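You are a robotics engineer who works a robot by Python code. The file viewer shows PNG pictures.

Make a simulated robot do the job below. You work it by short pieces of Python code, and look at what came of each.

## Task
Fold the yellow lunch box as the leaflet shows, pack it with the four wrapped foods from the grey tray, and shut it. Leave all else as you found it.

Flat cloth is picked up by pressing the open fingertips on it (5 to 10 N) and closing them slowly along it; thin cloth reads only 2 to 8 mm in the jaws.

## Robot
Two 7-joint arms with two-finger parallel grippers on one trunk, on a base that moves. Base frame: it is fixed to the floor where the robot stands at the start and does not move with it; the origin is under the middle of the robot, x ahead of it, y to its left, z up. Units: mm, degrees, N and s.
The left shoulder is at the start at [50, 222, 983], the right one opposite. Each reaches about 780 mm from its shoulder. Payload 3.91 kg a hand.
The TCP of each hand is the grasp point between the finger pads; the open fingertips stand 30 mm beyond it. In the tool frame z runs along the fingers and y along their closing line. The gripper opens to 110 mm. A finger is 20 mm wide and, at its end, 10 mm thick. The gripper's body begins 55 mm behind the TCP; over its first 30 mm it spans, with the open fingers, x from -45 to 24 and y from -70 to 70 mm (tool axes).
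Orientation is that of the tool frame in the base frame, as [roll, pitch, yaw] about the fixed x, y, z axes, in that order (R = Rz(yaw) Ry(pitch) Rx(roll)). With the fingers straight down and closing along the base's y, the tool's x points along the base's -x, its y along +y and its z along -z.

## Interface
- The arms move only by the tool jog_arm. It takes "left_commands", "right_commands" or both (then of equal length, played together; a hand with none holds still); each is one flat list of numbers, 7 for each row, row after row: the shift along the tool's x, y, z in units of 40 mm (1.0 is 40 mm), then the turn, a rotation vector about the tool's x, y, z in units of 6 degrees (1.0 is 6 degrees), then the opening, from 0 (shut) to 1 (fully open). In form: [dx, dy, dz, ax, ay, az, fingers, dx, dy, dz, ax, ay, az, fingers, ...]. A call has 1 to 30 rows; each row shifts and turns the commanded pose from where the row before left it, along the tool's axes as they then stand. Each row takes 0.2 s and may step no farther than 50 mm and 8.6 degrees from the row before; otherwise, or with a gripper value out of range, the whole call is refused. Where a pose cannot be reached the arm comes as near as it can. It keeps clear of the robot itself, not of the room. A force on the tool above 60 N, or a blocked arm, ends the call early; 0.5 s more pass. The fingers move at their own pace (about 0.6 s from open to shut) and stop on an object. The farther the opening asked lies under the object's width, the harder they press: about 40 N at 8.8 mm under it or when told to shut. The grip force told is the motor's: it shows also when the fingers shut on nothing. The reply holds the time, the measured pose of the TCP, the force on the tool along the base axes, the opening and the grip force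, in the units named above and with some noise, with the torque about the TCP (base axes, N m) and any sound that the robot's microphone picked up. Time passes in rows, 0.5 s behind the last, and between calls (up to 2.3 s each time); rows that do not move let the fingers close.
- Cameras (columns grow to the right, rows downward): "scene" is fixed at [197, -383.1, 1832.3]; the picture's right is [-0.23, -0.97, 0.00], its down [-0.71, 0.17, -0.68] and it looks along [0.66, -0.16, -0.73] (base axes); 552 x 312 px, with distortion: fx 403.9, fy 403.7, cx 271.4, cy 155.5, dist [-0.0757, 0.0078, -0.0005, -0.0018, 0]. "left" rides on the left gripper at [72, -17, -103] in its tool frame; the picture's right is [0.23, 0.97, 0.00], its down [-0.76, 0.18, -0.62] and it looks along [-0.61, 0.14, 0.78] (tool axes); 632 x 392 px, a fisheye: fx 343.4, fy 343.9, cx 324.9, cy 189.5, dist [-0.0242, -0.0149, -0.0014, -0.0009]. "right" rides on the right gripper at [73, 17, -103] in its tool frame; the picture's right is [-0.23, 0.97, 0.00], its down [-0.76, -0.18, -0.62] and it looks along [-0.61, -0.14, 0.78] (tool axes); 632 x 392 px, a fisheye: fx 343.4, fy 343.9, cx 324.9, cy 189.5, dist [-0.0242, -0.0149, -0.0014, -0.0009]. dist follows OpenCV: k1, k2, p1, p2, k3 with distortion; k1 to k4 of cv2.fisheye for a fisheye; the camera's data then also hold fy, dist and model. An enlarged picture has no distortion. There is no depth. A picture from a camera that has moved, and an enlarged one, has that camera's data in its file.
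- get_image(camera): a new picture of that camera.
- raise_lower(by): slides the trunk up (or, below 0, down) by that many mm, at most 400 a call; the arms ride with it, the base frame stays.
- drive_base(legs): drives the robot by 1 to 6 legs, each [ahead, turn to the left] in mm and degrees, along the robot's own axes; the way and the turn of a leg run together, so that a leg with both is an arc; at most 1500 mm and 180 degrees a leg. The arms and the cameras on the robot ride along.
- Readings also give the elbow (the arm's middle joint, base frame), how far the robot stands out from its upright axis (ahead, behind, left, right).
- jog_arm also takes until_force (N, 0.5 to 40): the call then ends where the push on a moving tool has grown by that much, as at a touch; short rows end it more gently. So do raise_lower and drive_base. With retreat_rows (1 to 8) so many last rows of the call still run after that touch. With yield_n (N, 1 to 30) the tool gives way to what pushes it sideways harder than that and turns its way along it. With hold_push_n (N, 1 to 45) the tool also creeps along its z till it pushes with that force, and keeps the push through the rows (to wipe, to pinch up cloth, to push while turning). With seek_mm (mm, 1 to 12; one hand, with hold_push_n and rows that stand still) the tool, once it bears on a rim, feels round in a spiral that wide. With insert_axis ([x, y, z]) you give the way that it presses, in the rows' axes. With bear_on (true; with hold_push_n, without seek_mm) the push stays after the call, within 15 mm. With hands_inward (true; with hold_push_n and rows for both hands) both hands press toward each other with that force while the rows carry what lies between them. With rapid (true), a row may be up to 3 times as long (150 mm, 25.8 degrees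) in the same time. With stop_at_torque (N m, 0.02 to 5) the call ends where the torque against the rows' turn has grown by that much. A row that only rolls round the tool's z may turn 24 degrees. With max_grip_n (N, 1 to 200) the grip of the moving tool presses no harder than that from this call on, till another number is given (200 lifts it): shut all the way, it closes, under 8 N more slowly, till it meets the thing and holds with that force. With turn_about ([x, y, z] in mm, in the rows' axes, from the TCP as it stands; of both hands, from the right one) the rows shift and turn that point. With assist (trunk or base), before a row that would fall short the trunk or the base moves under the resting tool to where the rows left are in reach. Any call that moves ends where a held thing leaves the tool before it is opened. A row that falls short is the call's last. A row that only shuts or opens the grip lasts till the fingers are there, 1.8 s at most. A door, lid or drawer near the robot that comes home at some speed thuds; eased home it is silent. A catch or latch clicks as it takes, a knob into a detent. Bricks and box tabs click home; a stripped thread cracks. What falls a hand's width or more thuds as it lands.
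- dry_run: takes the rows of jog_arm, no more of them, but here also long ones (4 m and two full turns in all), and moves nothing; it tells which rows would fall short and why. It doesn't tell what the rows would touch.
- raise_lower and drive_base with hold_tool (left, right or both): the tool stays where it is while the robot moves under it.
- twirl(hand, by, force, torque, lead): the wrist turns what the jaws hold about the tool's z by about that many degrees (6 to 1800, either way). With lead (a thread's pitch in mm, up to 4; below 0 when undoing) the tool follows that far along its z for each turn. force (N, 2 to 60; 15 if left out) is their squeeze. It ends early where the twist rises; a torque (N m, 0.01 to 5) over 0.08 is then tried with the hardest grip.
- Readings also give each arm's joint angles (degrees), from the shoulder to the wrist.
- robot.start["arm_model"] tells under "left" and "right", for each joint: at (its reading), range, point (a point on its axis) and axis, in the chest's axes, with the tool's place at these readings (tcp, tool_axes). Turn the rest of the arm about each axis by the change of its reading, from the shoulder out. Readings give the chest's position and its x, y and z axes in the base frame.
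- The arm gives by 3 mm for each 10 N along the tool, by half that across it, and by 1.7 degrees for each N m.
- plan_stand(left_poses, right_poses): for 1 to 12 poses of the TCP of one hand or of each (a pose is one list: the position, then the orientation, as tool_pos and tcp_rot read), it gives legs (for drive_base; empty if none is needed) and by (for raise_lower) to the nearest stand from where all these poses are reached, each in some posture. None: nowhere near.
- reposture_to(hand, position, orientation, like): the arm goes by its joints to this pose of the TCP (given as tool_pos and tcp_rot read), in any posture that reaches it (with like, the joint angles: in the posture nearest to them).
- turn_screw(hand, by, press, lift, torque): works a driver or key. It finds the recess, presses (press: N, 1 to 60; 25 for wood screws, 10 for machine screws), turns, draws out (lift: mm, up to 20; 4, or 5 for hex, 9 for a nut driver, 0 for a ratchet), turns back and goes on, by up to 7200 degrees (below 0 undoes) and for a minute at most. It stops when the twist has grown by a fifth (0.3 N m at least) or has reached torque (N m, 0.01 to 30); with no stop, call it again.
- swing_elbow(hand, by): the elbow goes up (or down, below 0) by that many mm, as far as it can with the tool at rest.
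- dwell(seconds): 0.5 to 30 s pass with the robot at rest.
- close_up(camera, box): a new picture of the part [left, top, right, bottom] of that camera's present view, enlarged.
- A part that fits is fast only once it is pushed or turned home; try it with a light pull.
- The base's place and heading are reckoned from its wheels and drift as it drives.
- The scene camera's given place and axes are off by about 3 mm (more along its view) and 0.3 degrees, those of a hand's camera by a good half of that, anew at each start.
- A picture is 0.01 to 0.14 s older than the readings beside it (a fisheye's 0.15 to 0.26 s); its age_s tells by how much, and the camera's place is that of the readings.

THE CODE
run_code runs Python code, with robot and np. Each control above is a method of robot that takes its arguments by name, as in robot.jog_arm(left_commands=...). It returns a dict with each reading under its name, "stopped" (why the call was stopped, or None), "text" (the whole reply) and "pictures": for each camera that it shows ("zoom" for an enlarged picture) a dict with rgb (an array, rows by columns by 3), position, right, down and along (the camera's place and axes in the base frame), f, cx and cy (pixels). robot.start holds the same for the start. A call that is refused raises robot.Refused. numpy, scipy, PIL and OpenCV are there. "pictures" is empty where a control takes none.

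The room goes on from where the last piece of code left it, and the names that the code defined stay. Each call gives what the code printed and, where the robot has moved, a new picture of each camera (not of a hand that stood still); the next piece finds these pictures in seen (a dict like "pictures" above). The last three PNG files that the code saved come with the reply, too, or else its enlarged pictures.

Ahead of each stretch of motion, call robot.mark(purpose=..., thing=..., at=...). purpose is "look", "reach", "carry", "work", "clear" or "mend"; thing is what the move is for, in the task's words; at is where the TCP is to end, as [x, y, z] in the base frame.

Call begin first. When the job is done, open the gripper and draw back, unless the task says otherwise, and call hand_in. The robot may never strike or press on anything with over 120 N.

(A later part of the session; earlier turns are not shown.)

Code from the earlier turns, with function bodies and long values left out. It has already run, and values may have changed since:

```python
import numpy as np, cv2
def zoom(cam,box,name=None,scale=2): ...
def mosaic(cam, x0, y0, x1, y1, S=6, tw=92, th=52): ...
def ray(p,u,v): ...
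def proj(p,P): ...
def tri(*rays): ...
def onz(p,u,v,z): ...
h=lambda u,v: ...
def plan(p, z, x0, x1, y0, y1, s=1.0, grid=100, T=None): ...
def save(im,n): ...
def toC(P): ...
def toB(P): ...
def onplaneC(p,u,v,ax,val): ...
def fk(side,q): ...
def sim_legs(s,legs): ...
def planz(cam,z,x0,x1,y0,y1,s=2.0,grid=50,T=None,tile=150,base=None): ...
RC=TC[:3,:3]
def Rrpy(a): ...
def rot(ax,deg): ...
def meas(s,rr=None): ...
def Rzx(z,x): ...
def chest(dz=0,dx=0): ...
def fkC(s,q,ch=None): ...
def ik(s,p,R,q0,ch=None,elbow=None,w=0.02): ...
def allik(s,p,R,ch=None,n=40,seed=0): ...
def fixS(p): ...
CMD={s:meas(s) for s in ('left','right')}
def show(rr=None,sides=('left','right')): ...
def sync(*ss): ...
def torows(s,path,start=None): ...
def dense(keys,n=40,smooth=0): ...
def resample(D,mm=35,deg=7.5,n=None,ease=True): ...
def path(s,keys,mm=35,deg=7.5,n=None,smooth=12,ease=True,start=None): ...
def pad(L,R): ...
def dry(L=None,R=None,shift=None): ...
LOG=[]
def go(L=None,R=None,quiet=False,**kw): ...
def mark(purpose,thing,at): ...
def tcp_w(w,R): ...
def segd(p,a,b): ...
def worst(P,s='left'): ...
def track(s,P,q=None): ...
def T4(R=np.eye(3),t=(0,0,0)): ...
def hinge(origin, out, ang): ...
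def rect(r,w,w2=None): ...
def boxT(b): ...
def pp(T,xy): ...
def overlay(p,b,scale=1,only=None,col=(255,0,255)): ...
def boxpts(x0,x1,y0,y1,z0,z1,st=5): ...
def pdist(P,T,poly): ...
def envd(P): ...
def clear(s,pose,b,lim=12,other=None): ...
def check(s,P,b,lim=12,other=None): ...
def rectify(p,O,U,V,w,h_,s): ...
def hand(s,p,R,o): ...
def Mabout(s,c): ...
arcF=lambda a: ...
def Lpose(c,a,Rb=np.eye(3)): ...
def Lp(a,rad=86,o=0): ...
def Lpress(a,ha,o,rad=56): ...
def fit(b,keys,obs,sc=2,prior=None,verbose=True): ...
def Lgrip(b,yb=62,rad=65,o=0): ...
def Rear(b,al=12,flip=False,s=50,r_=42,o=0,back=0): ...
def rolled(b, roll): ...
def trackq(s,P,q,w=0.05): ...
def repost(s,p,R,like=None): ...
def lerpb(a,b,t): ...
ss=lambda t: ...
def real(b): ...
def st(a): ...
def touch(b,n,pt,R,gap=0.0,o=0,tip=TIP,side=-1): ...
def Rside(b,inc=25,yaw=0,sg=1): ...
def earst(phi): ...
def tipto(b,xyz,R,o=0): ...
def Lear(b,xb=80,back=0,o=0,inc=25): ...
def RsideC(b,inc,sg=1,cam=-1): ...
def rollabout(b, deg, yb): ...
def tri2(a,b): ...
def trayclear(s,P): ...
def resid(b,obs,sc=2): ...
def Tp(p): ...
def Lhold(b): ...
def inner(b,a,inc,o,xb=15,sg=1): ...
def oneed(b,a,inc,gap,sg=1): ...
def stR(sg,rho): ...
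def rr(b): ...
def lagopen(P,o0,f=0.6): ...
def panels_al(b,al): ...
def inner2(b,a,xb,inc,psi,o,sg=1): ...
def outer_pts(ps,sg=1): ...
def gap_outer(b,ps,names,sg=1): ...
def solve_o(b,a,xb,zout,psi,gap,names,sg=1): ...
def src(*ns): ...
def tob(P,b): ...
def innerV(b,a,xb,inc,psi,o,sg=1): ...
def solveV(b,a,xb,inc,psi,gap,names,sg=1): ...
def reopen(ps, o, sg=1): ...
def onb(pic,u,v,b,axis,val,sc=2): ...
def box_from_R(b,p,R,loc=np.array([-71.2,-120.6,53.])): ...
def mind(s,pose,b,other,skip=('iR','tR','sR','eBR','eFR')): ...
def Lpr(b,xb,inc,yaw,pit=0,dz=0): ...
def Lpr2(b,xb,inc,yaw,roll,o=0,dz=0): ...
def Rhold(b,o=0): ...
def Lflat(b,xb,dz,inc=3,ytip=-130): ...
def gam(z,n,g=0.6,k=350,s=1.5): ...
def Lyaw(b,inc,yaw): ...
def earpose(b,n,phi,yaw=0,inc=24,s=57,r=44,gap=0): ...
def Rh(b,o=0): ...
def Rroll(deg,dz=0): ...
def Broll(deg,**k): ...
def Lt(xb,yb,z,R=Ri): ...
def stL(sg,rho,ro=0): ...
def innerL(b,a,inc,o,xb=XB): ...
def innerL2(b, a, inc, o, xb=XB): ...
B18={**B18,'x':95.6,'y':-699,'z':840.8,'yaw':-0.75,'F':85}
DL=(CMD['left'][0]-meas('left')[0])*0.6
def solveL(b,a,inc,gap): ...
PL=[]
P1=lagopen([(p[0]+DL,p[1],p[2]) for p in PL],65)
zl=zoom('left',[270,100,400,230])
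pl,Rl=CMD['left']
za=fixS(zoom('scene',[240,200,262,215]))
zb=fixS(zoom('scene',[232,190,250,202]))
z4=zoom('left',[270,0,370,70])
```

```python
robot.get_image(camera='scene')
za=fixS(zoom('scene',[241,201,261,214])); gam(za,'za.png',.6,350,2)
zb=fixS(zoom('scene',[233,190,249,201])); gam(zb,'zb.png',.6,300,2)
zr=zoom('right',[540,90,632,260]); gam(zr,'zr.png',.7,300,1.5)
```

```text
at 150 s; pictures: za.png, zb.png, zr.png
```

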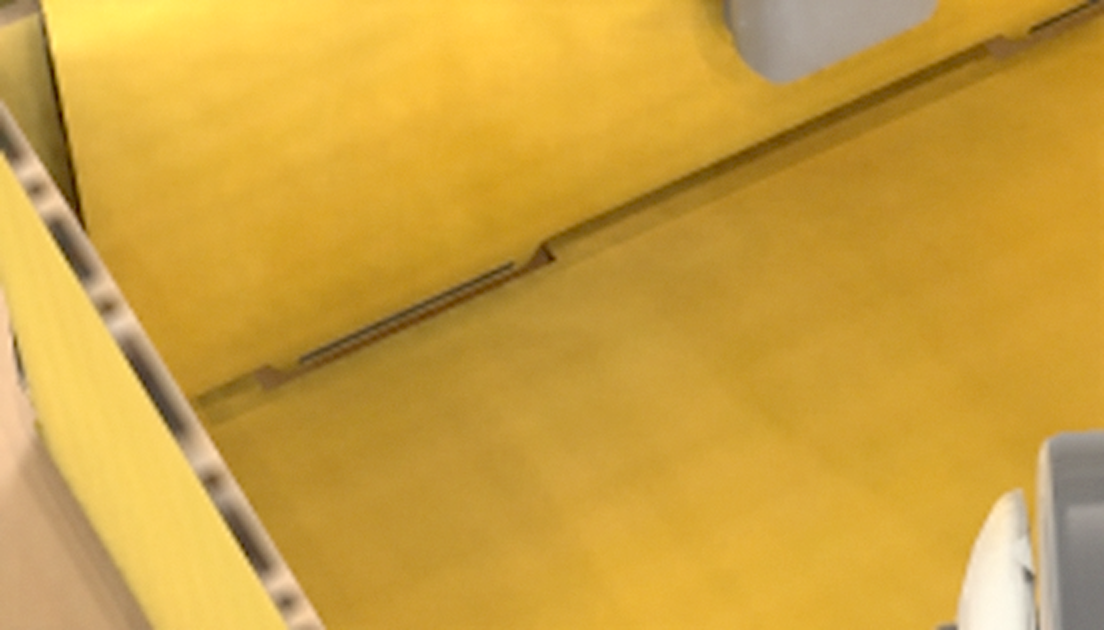

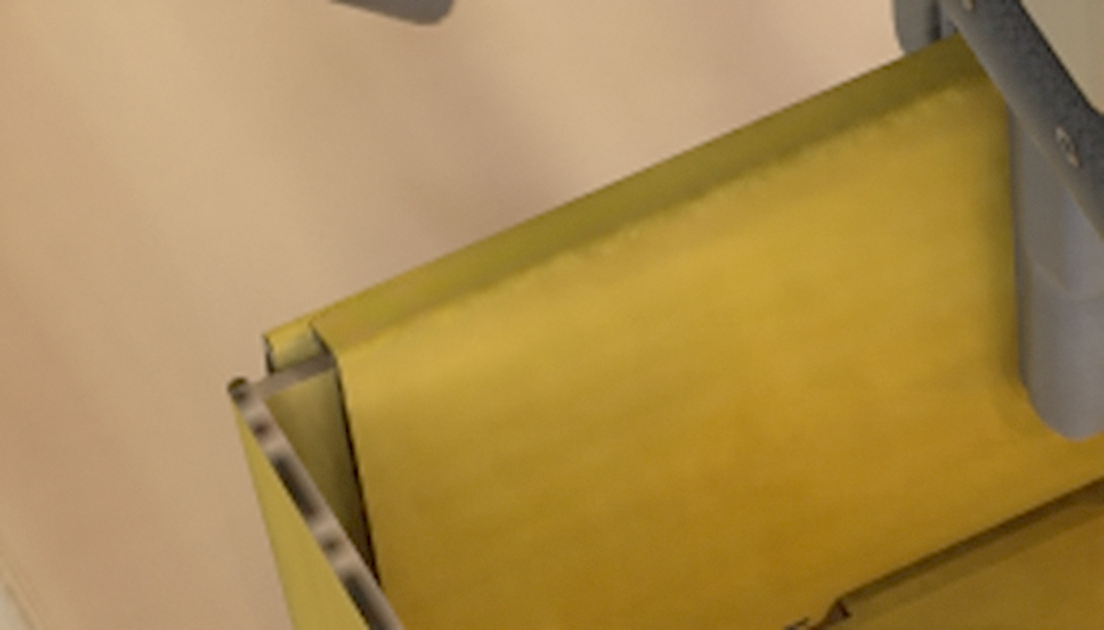

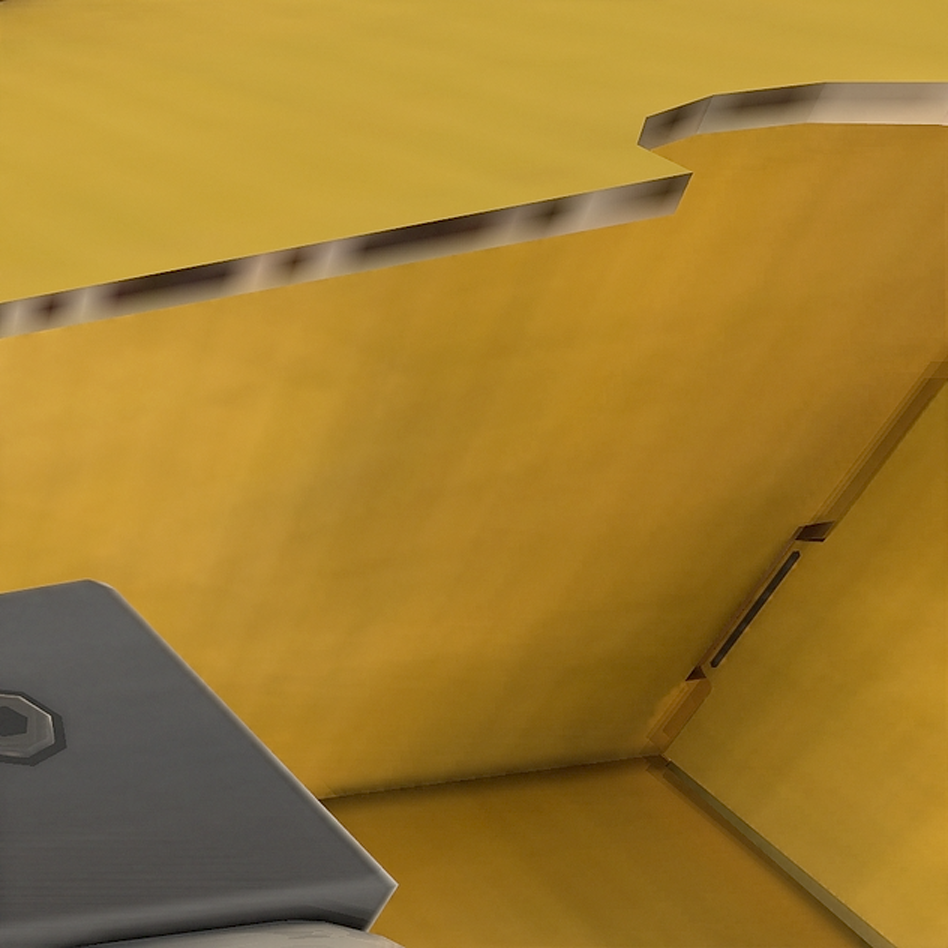

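```python
pl,Rl=CMD['left']
go(L=[(pl+[0,0.5,-d],Rl,0) for d in (0.5,1.5,3,4.5)],max_grip_n=5)
robot.get_image(camera='scene')
za=fixS(zoom('scene',[241,201,261,214])); gam(za,'za.png',.6,350,2)
zr=zoom('right',[590,160,632,240]); gam(zr,'zr.png',.7,300,1.5)
z4=zoom('left',[270,0,370,70]); gam(z4,'z4.png',.6,320)
```

```text
t 151.3 stopped None
L p [ 103.4 -576.2  898.7] err [0.6 0.4 6.6] [ 0.5 -0.1 -0.2] F [-0.4  0.7 17.9] T [-0.09, 0.06, -0.05] open 8.8 17.4 
   q [104, 14, -107, 79, 105, -80, 59] elbow [ -52. -342. 1134.]
R p [  26.1 -815.   889.5] err [-3.3  1.6  0.3] [-0.2 -0.6 -0.7] F [ 1.3 -3.   0.4] T [-0.05, -0.3, -0.13] open 8.8 39.9 
   q [91, 51, -90, 112, -88, 92, -116] elbow [ -120. -1060.  1075.]
  > left joints allow a turn about the tool's z of: [230.0, -130.0]
  > stops so far: 1, the hardest at 67 N
at 151 s; pictures: scene, za.png, zr.png, z4.png
```

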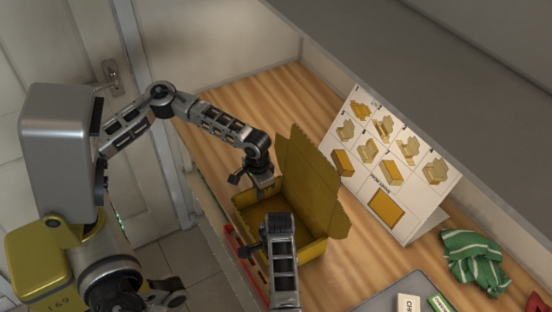

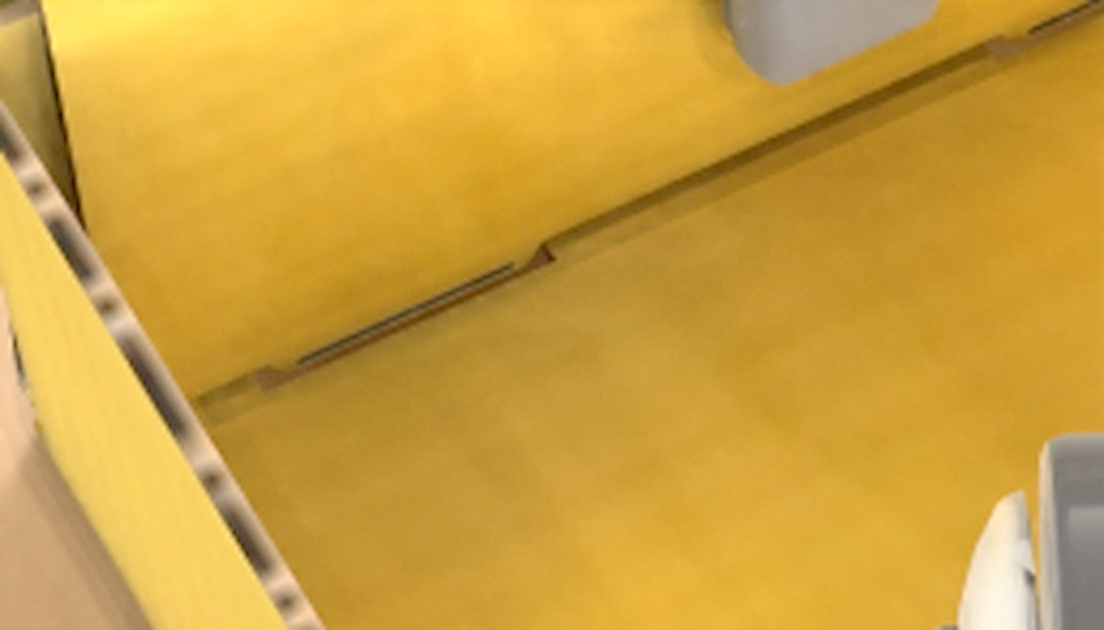

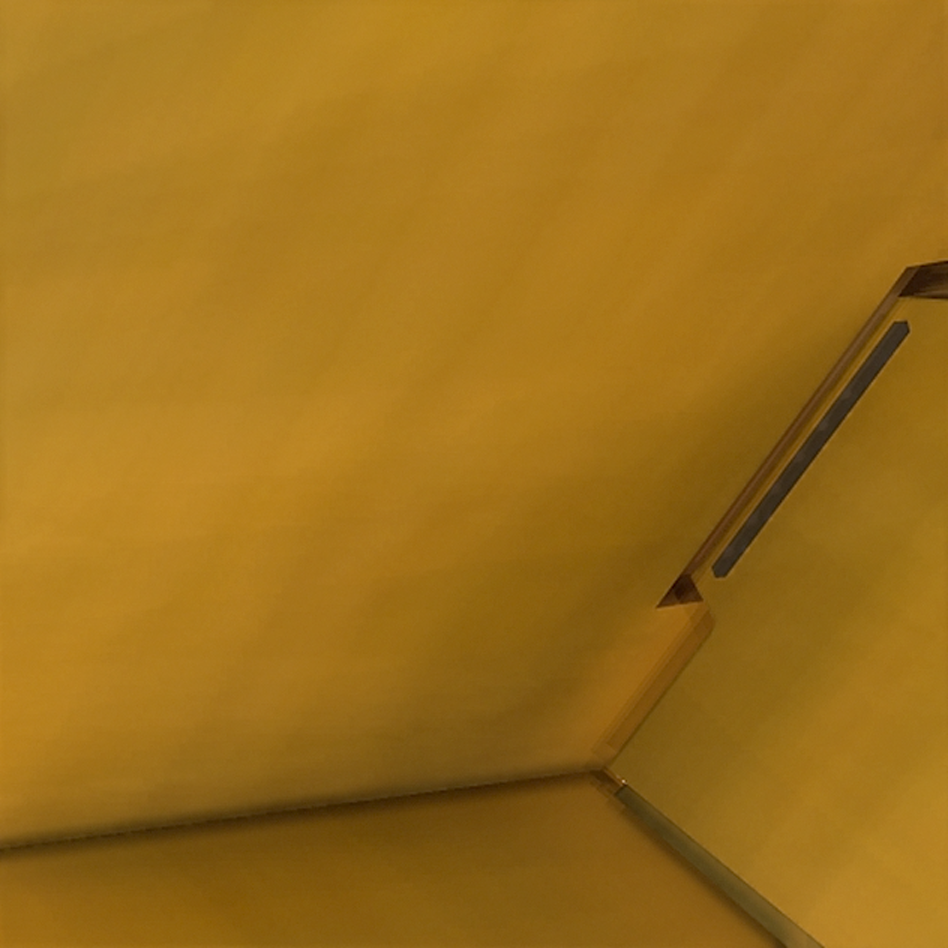

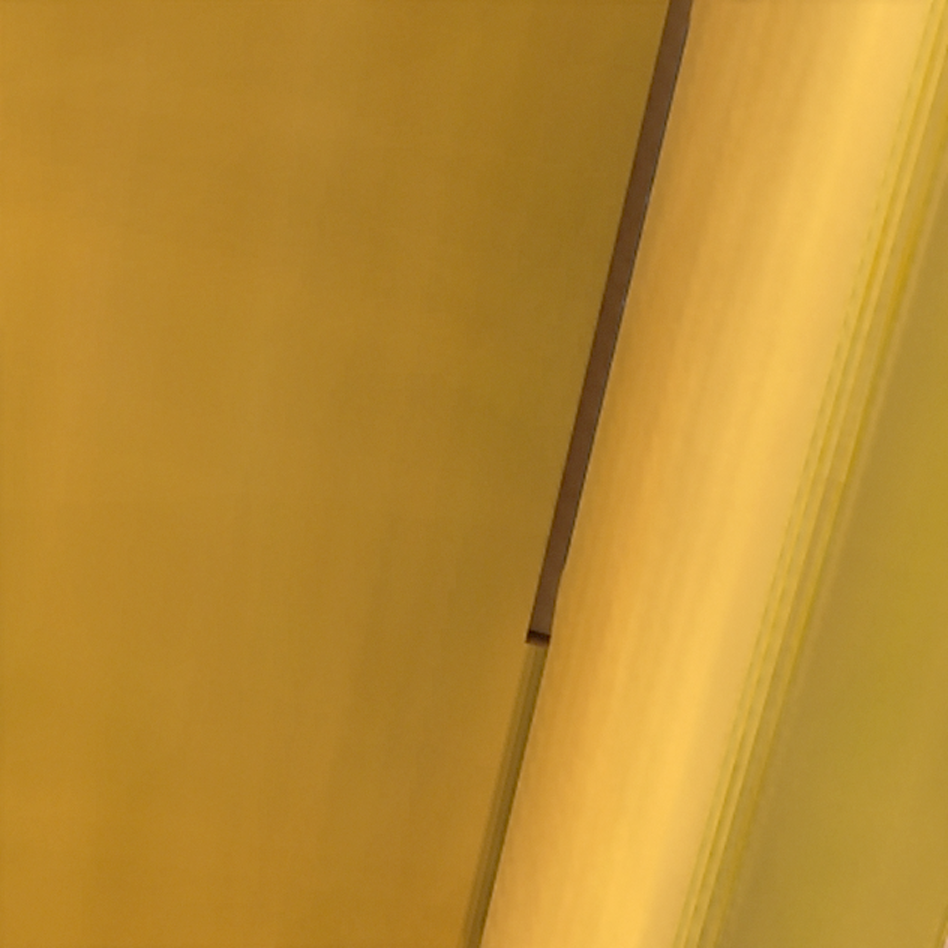

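```python
pl,Rl=CMD['left']
go(L=[(pl+[0,0,-0.3],Rl,9.5),(pl+[0,0,-0.6],Rl,9.5),(pl+[0,0,-0.9],Rl,9.5)],max_grip_n=200)
robot.get_image(camera='scene')
za=fixS(zoom('scene',[241,201,261,214])); gam(za,'za.png',.6,350,2)
zr=zoom('right',[590,160,632,240]); gam(zr,'zr.png',.7,300,1.5)
z4=zoom('left',[270,0,370,70]); gam(z4,'z4.png',.6,320)
```

```text
t 153.1 stopped None
L p [ 102.1 -577.   889.9] err [-0.7 -0.4 -1.3] [0.7 0.1 0.1] F [-1.2 -0.1  2.7] T [-0.21, -0.02, -0.07] open 10.8 4.6 
   q [103, 14, -107, 79, 105, -80, 60] elbow [ -54. -339. 1127.]
R p [  27.3 -813.5  889.7] err [-2.1  3.2  0.5] [-0.1 -0.6 -0.7] F [ 0.4 -2.   0.9] T [0.04, -0.28, -0.18] open 8.8 40.0 
   q [91, 51, -90, 112, -88, 91, -116] elbow [ -120. -1060.  1075.]
  > left joints allow a turn about the tool's z of: [230.0, -130.0]
  > stops so far: 1, the hardest at 67 N
at 153 s; pictures: scene, left, za.png, zr.png, z4.png
```

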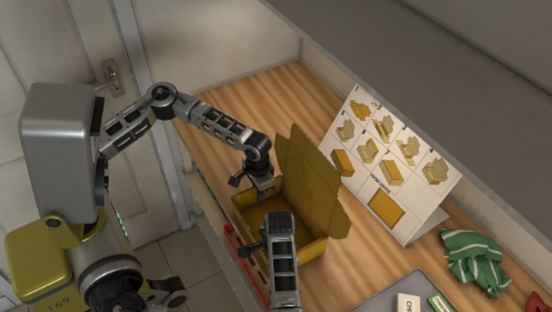

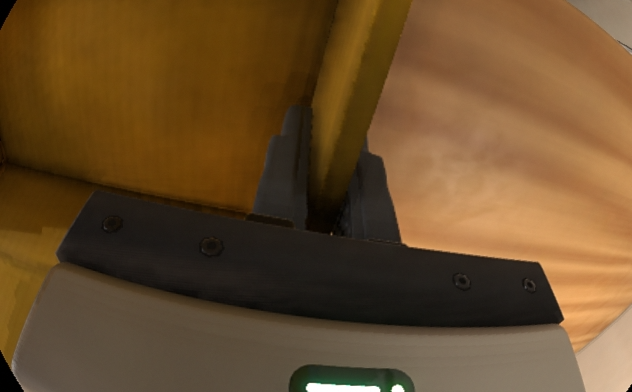

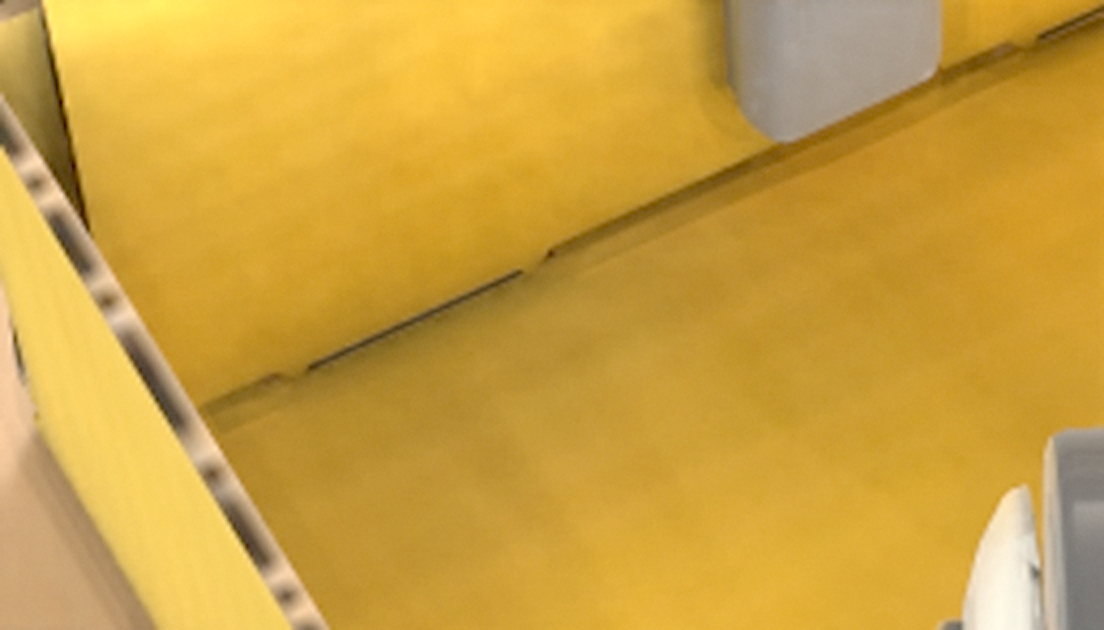

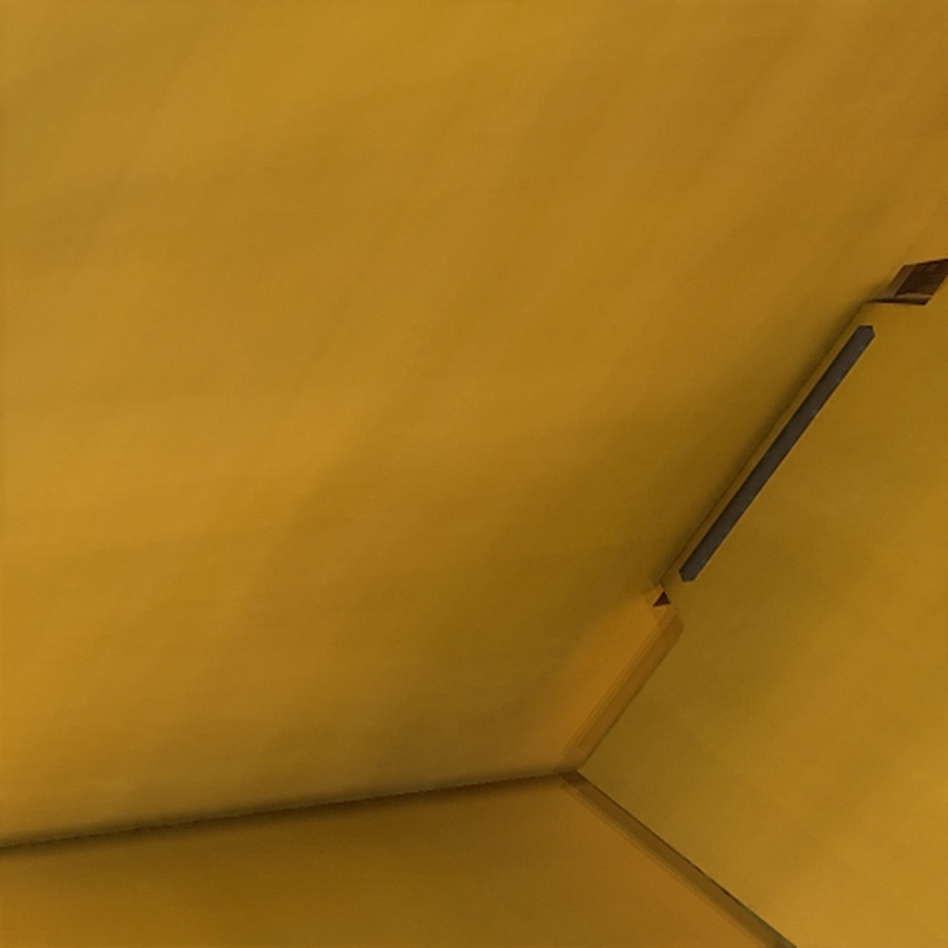

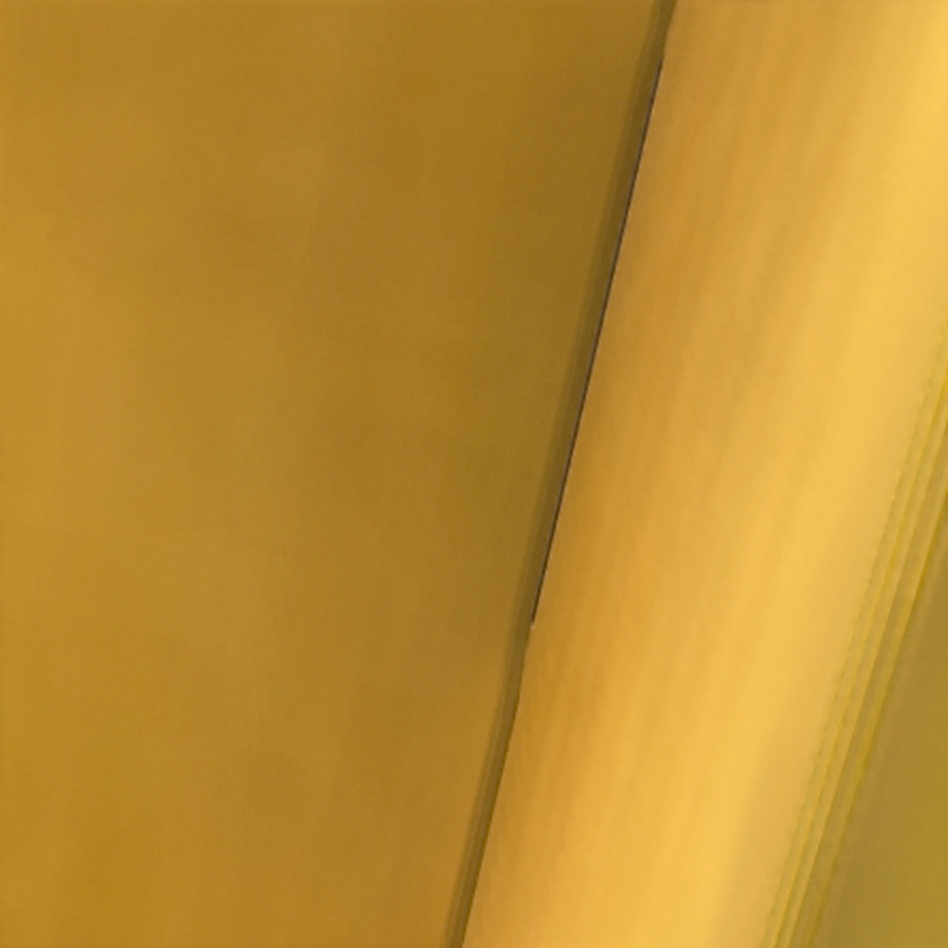

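```python
zl=zoom('left',[100,0,560,260],'zl.png',2)
p,R=meas('left')
def tool_on(pic,u,v,axis,val,s='left',sc=2):
    p,R=meas(s); o,d=ray(pic,(u+.5)/sc-.5,(v+.5)/sc-.5); o=R.T@(toC(o)-p); d=R.T@(d@RC); return o+d*(val-o[axis])/d[axis]
for uv in [(82,812),(590,895),(1100,978)]: print(tool_on(zl,*uv,2,-55))
```

```text
[ 21.9 -57.6 -55. ]
[ 21.7  -8.  -55. ]
[ 21.6  54.6 -55. ]
at 153 s; pictures: zl.png
```

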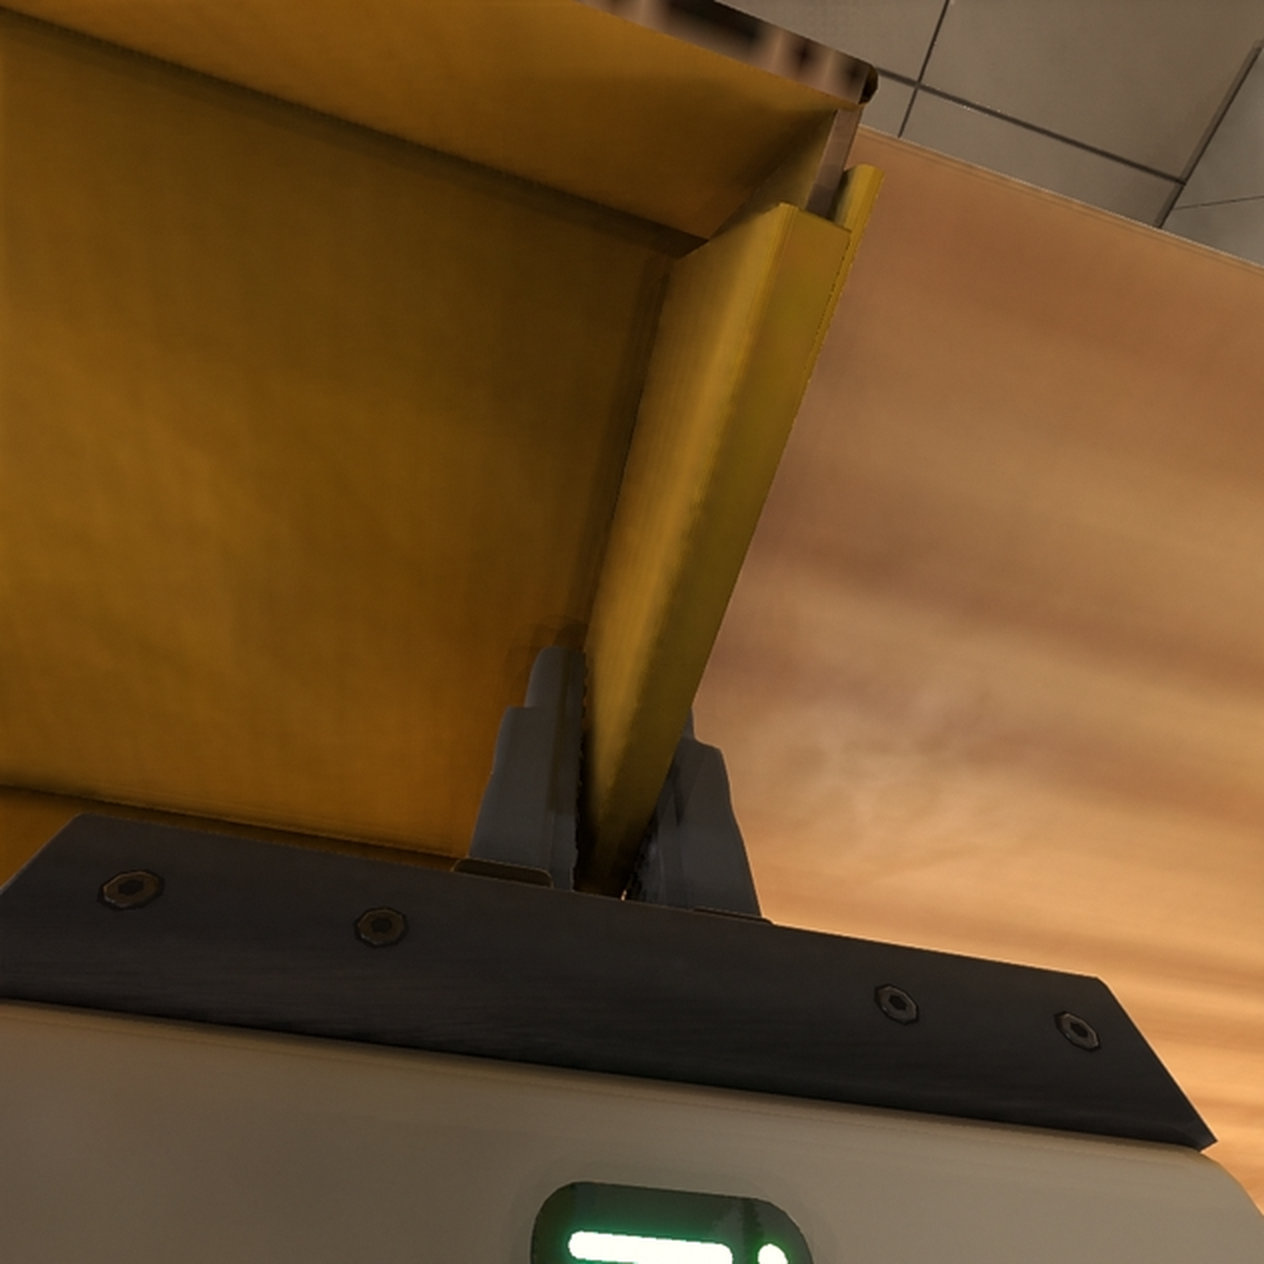

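```python
pl,Rl=CMD['left']; tip=pl+30*Rl[:,2]
def lean(th,dz=0,o=9.5): R=rot(boxT(B18)[:3,1],-th)@Rl; return (tip+[0,0,dz]-30*R[:,2],R,o)
PL=[lean(5,0.3),lean(13,0.6),lean(21,1),lean(28,1),lean(32,0,6.3),lean(32,-1,6.3)]
check('left',PL[-2:],stL(90,180),8); t=dry(L=PL)
e_=PL[-1][0]+PL[-1][1]@np.array([22,0,-55]); print(tob(e_,B18))
mark('work','lunch box left side wall',PL[-1][0]); go(L=PL)
robot.get_image(camera='scene')
za=fixS(zoom('scene',[225,180,280,218])); gam(za,'za.png',.7,300,2)
zr=zoom('right',[590,160,632,240]); gam(zr,'zr.png',.7,300,1.5)
z4=zoom('left',[250,100,400,250]); gam(z4,'z4.png',.6,320)
```

```text
0 [  87. -576.  887.] f+/eFL:5 f+/eBL:5 f+/sL:1 f+/tL:2 f+/iL:8 f-/eFL:2 f-/eBL:2 f-/sL:5 f-/tL:0 f-/iL:2 body/sL:6 body/tL:6 body/iL:6
1 [  87. -576.  886.] f+/eFL:5 f+/eBL:5 f+/sL:1 f+/tL:1 f+/iL:8 f-/eFL:2 f-/eBL:2 f-/sL:5 f-/tL:0 f-/iL:2 body/eFL:7 body/sL:5 body/tL:5 body/iL:5
dry: every row is in reach
[[-58.1 122.5  79.8]]
t 154.5 stopped None
L p [  89.5 -573.7  887.2] err [2.5 2.7 1.6] [0.5 0.2 0.7] F [5.  4.3 7.5] T [-0.01, 0.28, 0.18] open 9.4 12.9 
   q [110, 19, -116, 109, 68, -66, 96] elbow [ -70. -315. 1157.]
R p [  26.5 -814.4  889. ] err [-2.9  2.2 -0.2] [-0.2 -0.2  0.1] F [-3.4 -2.3  2. ] T [-0.03, -0.21, 0.25] open 8.8 40.7 
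   q [91, 51, -90, 112, -88, 92, -117] elbow [ -119. -1061.  1075.]
  > left joints allow a turn about the tool's z of: [280.0, -150.0]
  > stops so far: 1, the hardest at 67 N
at 155 s; pictures: scene, left, za.png, zr.png, z4.png
```

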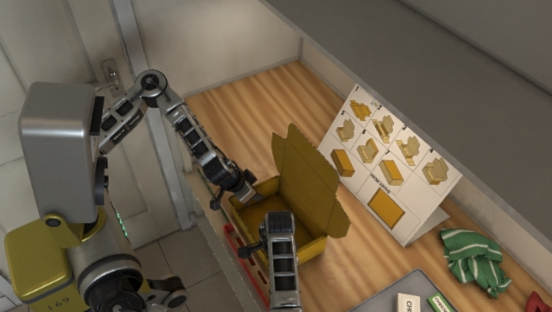

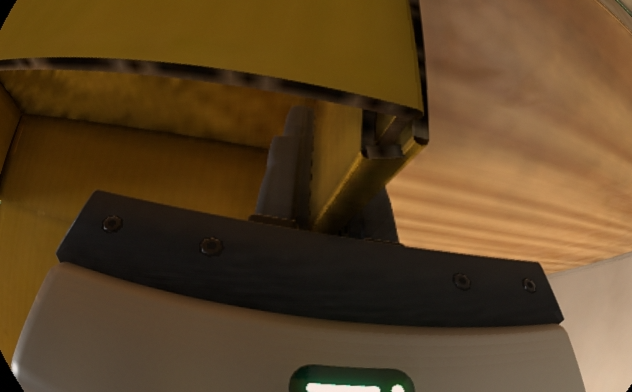

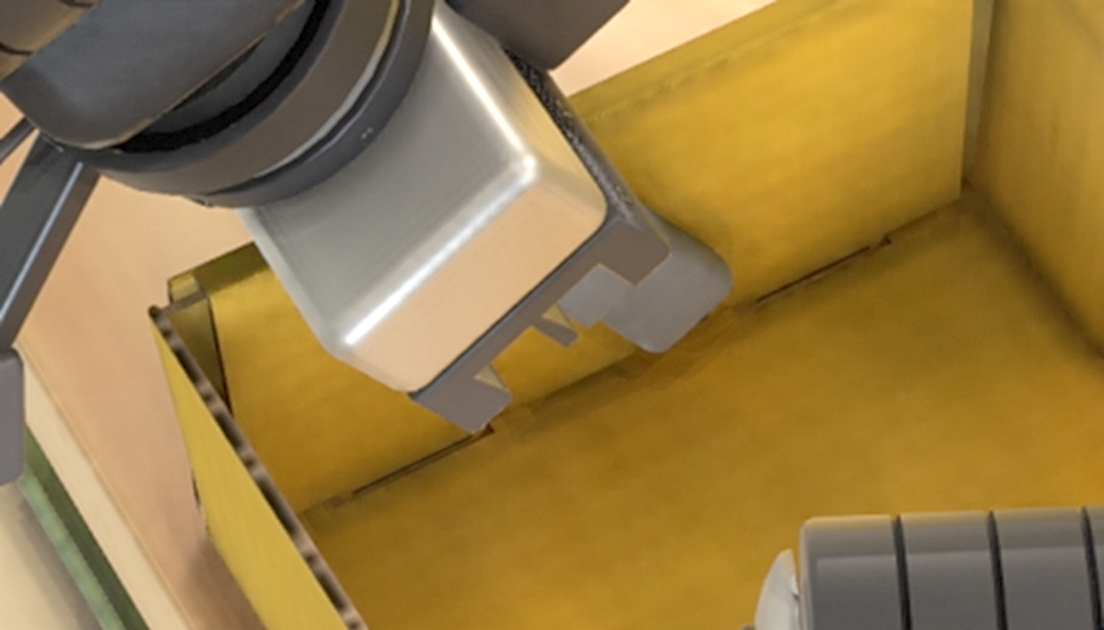

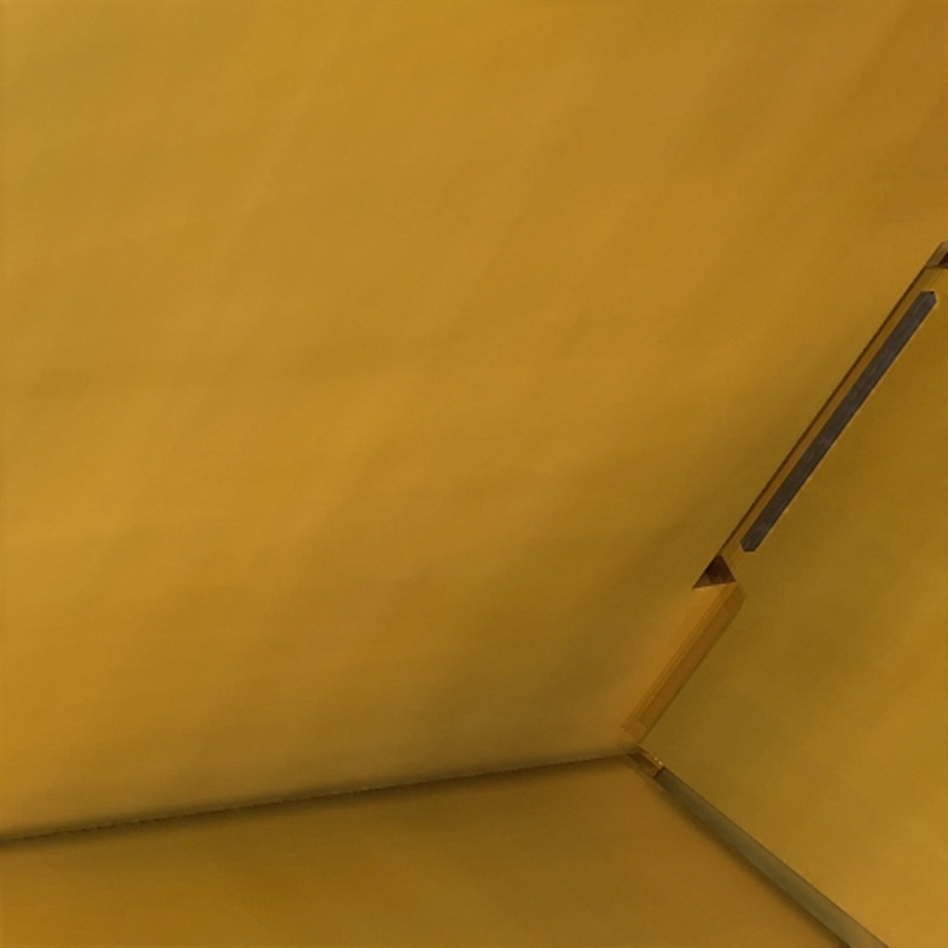

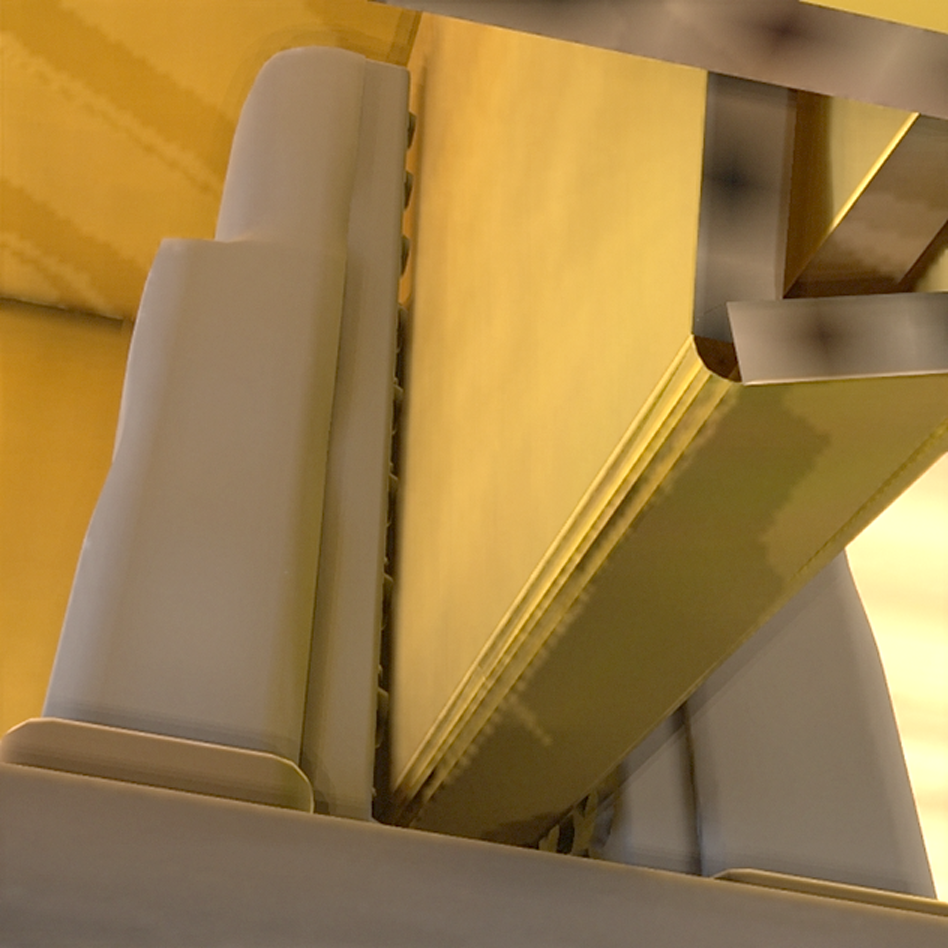

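```python
pl,Rl=CMD['left']
z5=zoom('left',[340,110,440,190]); 
PL=[(pl+[1,1,-d],Rl,6.3) for d in (3,6,9,12,15,18)]
go(L=PL,until_force=36)
robot.get_image(camera='scene')
za=fixS(zoom('scene',[241,201,261,214])); gam(za,'za.png',.6,350,2)
zr=zoom('right',[590,160,632,240]); gam(zr,'zr.png',.7,300,1.5)
z4=zoom('left',[340,110,460,230]); gam(z4,'z4.png',.6,320)
```

```text
t 156.0 stopped None
L p [  88.4 -576.1  881. ] err [ 0.4 -0.8 13.4] [0.4 0.1 0.7] F [-0.3  6.8 30. ] T [0.01, 0.73, 0.25] open 9.5 13.8 
   q [109, 19, -117, 109, 67, -66, 97] elbow [ -66. -321. 1153.]
R p [  26.  -814.5  889. ] err [-3.4  2.2 -0.2] [-0.1 -0.2 -0. ] F [ 0.6 -3.3 -0.5] T [0.02, -0.11, 0.24] open 8.8 40.4 
   q [91, 51, -90, 112, -88, 92, -117] elbow [ -120. -1060.  1071.]
  > left joints allow a turn about the tool's z of: [280.0, -150.0]
  > heard: click, click
  > stops so far: 1, the hardest at 67 N
at 156 s; pictures: scene, left, za.png, zr.png, z4.png
```

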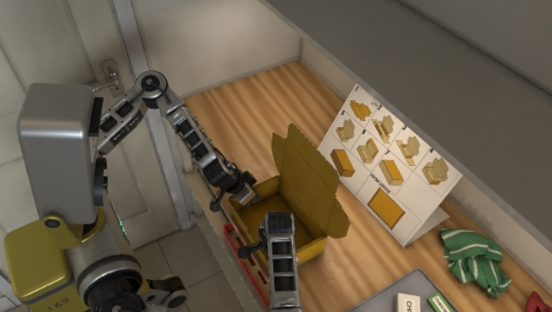

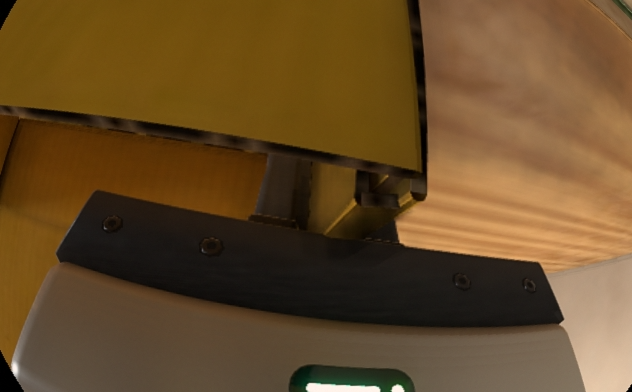

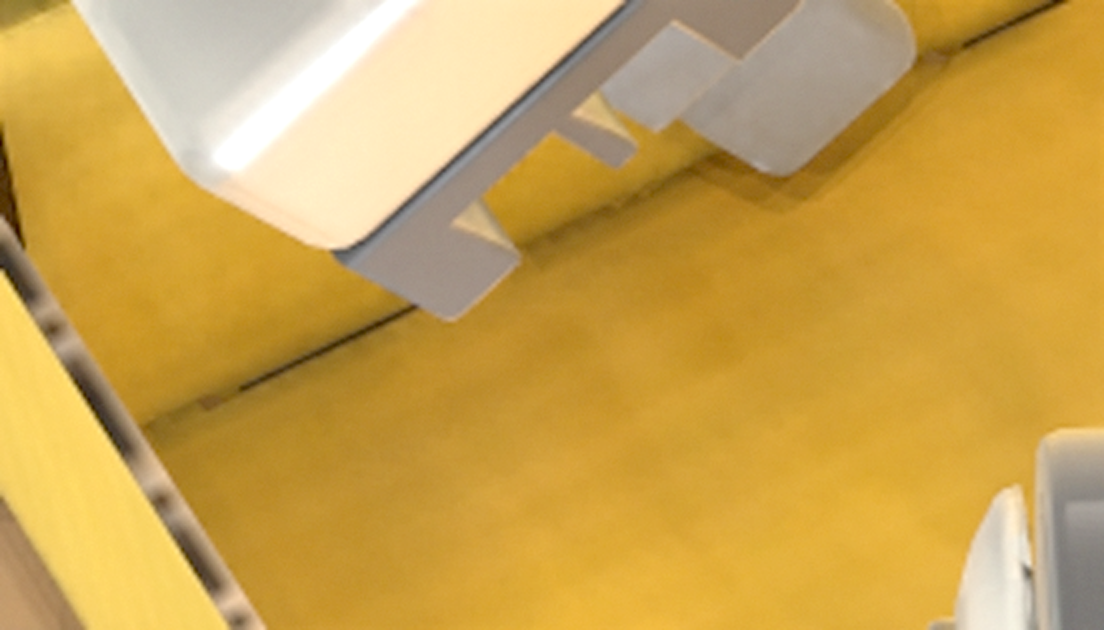

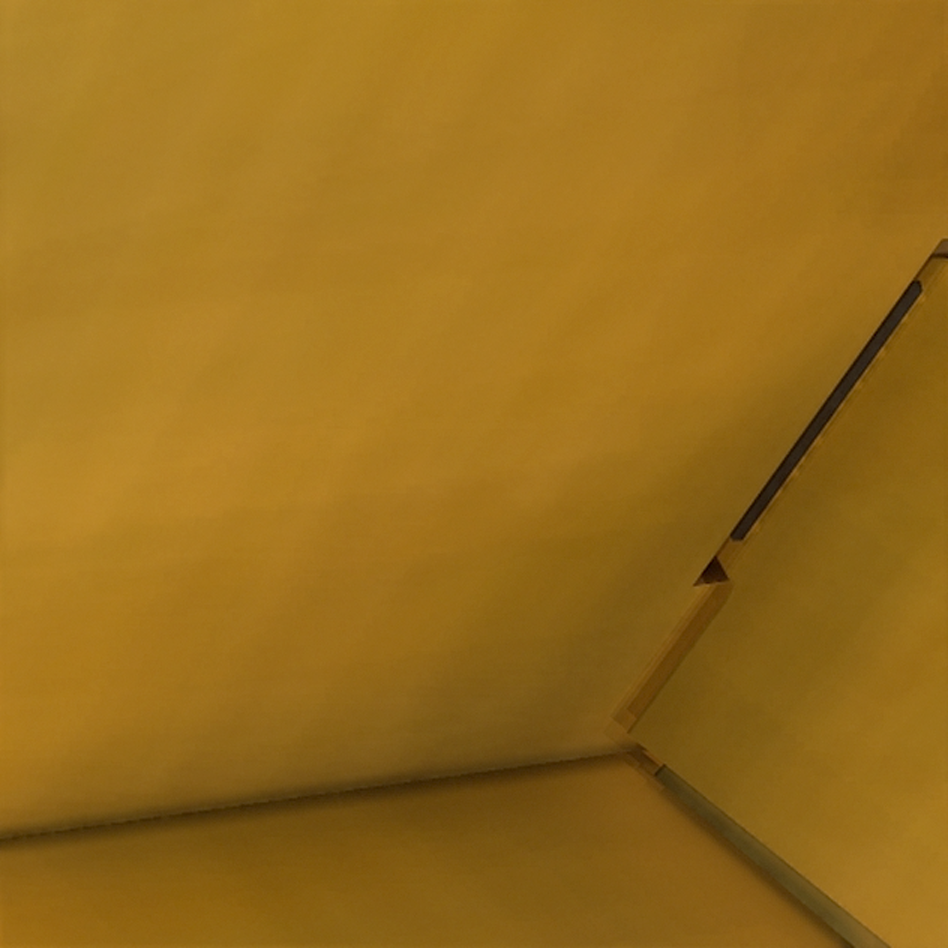

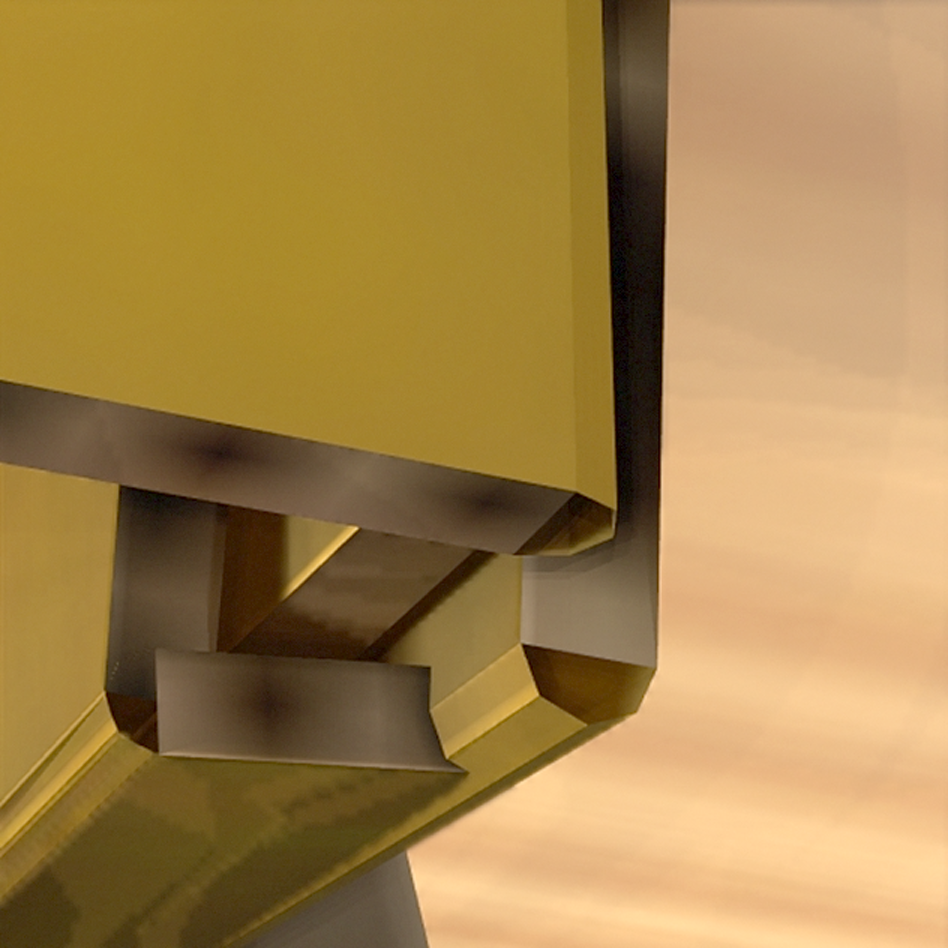

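```python
print([i for i,t in enumerate(LOG) if 'heard' in t],len(LOG))
bb={**B18,'x':94,'y':-698.5,'z':840.5,'yaw':0}
def ang(pic,a,c,X,sc=1.5):
    A=onb(pic,*a,bb,0,X,sc);C=onb(pic,*c,bb,0,X,sc); d=C-A; return np.round(A,1),np.round(C,1),round(float(np.degrees(np.arctan2(abs(d[1]),d[2]))),1),round(float(np.linalg.norm(d)),1)
print('L strip',ang(z4,(465,772),(160,752),-77)); print('L outer',ang(z4,(668,0),(657,668),-81)); print('L inner',ang(z4,(120,488),(106,690),-77))
z1=zoom('right',[285,150,350,235]); gam(z1,'z1.png',.5,300)
zl=zoom('left',[0,105,40,205]); gam(zl,'zl.png',.6,330)
```

```text
[49] 50
L strip (array([-77. , 126.3,  73.5]), array([-77. , 119.9,  74.2]), 84.1, 6.4)
L outer (array([-81. , 128.6,  57. ]), array([-81. , 128.5,  72.2]), 0.6, 15.2)
L inner (array([-77. , 118.6,  68.7]), array([-77. , 118.7,  73.1]), 0.9, 4.4)
at 156 s; pictures: z1.png, zl.png
```

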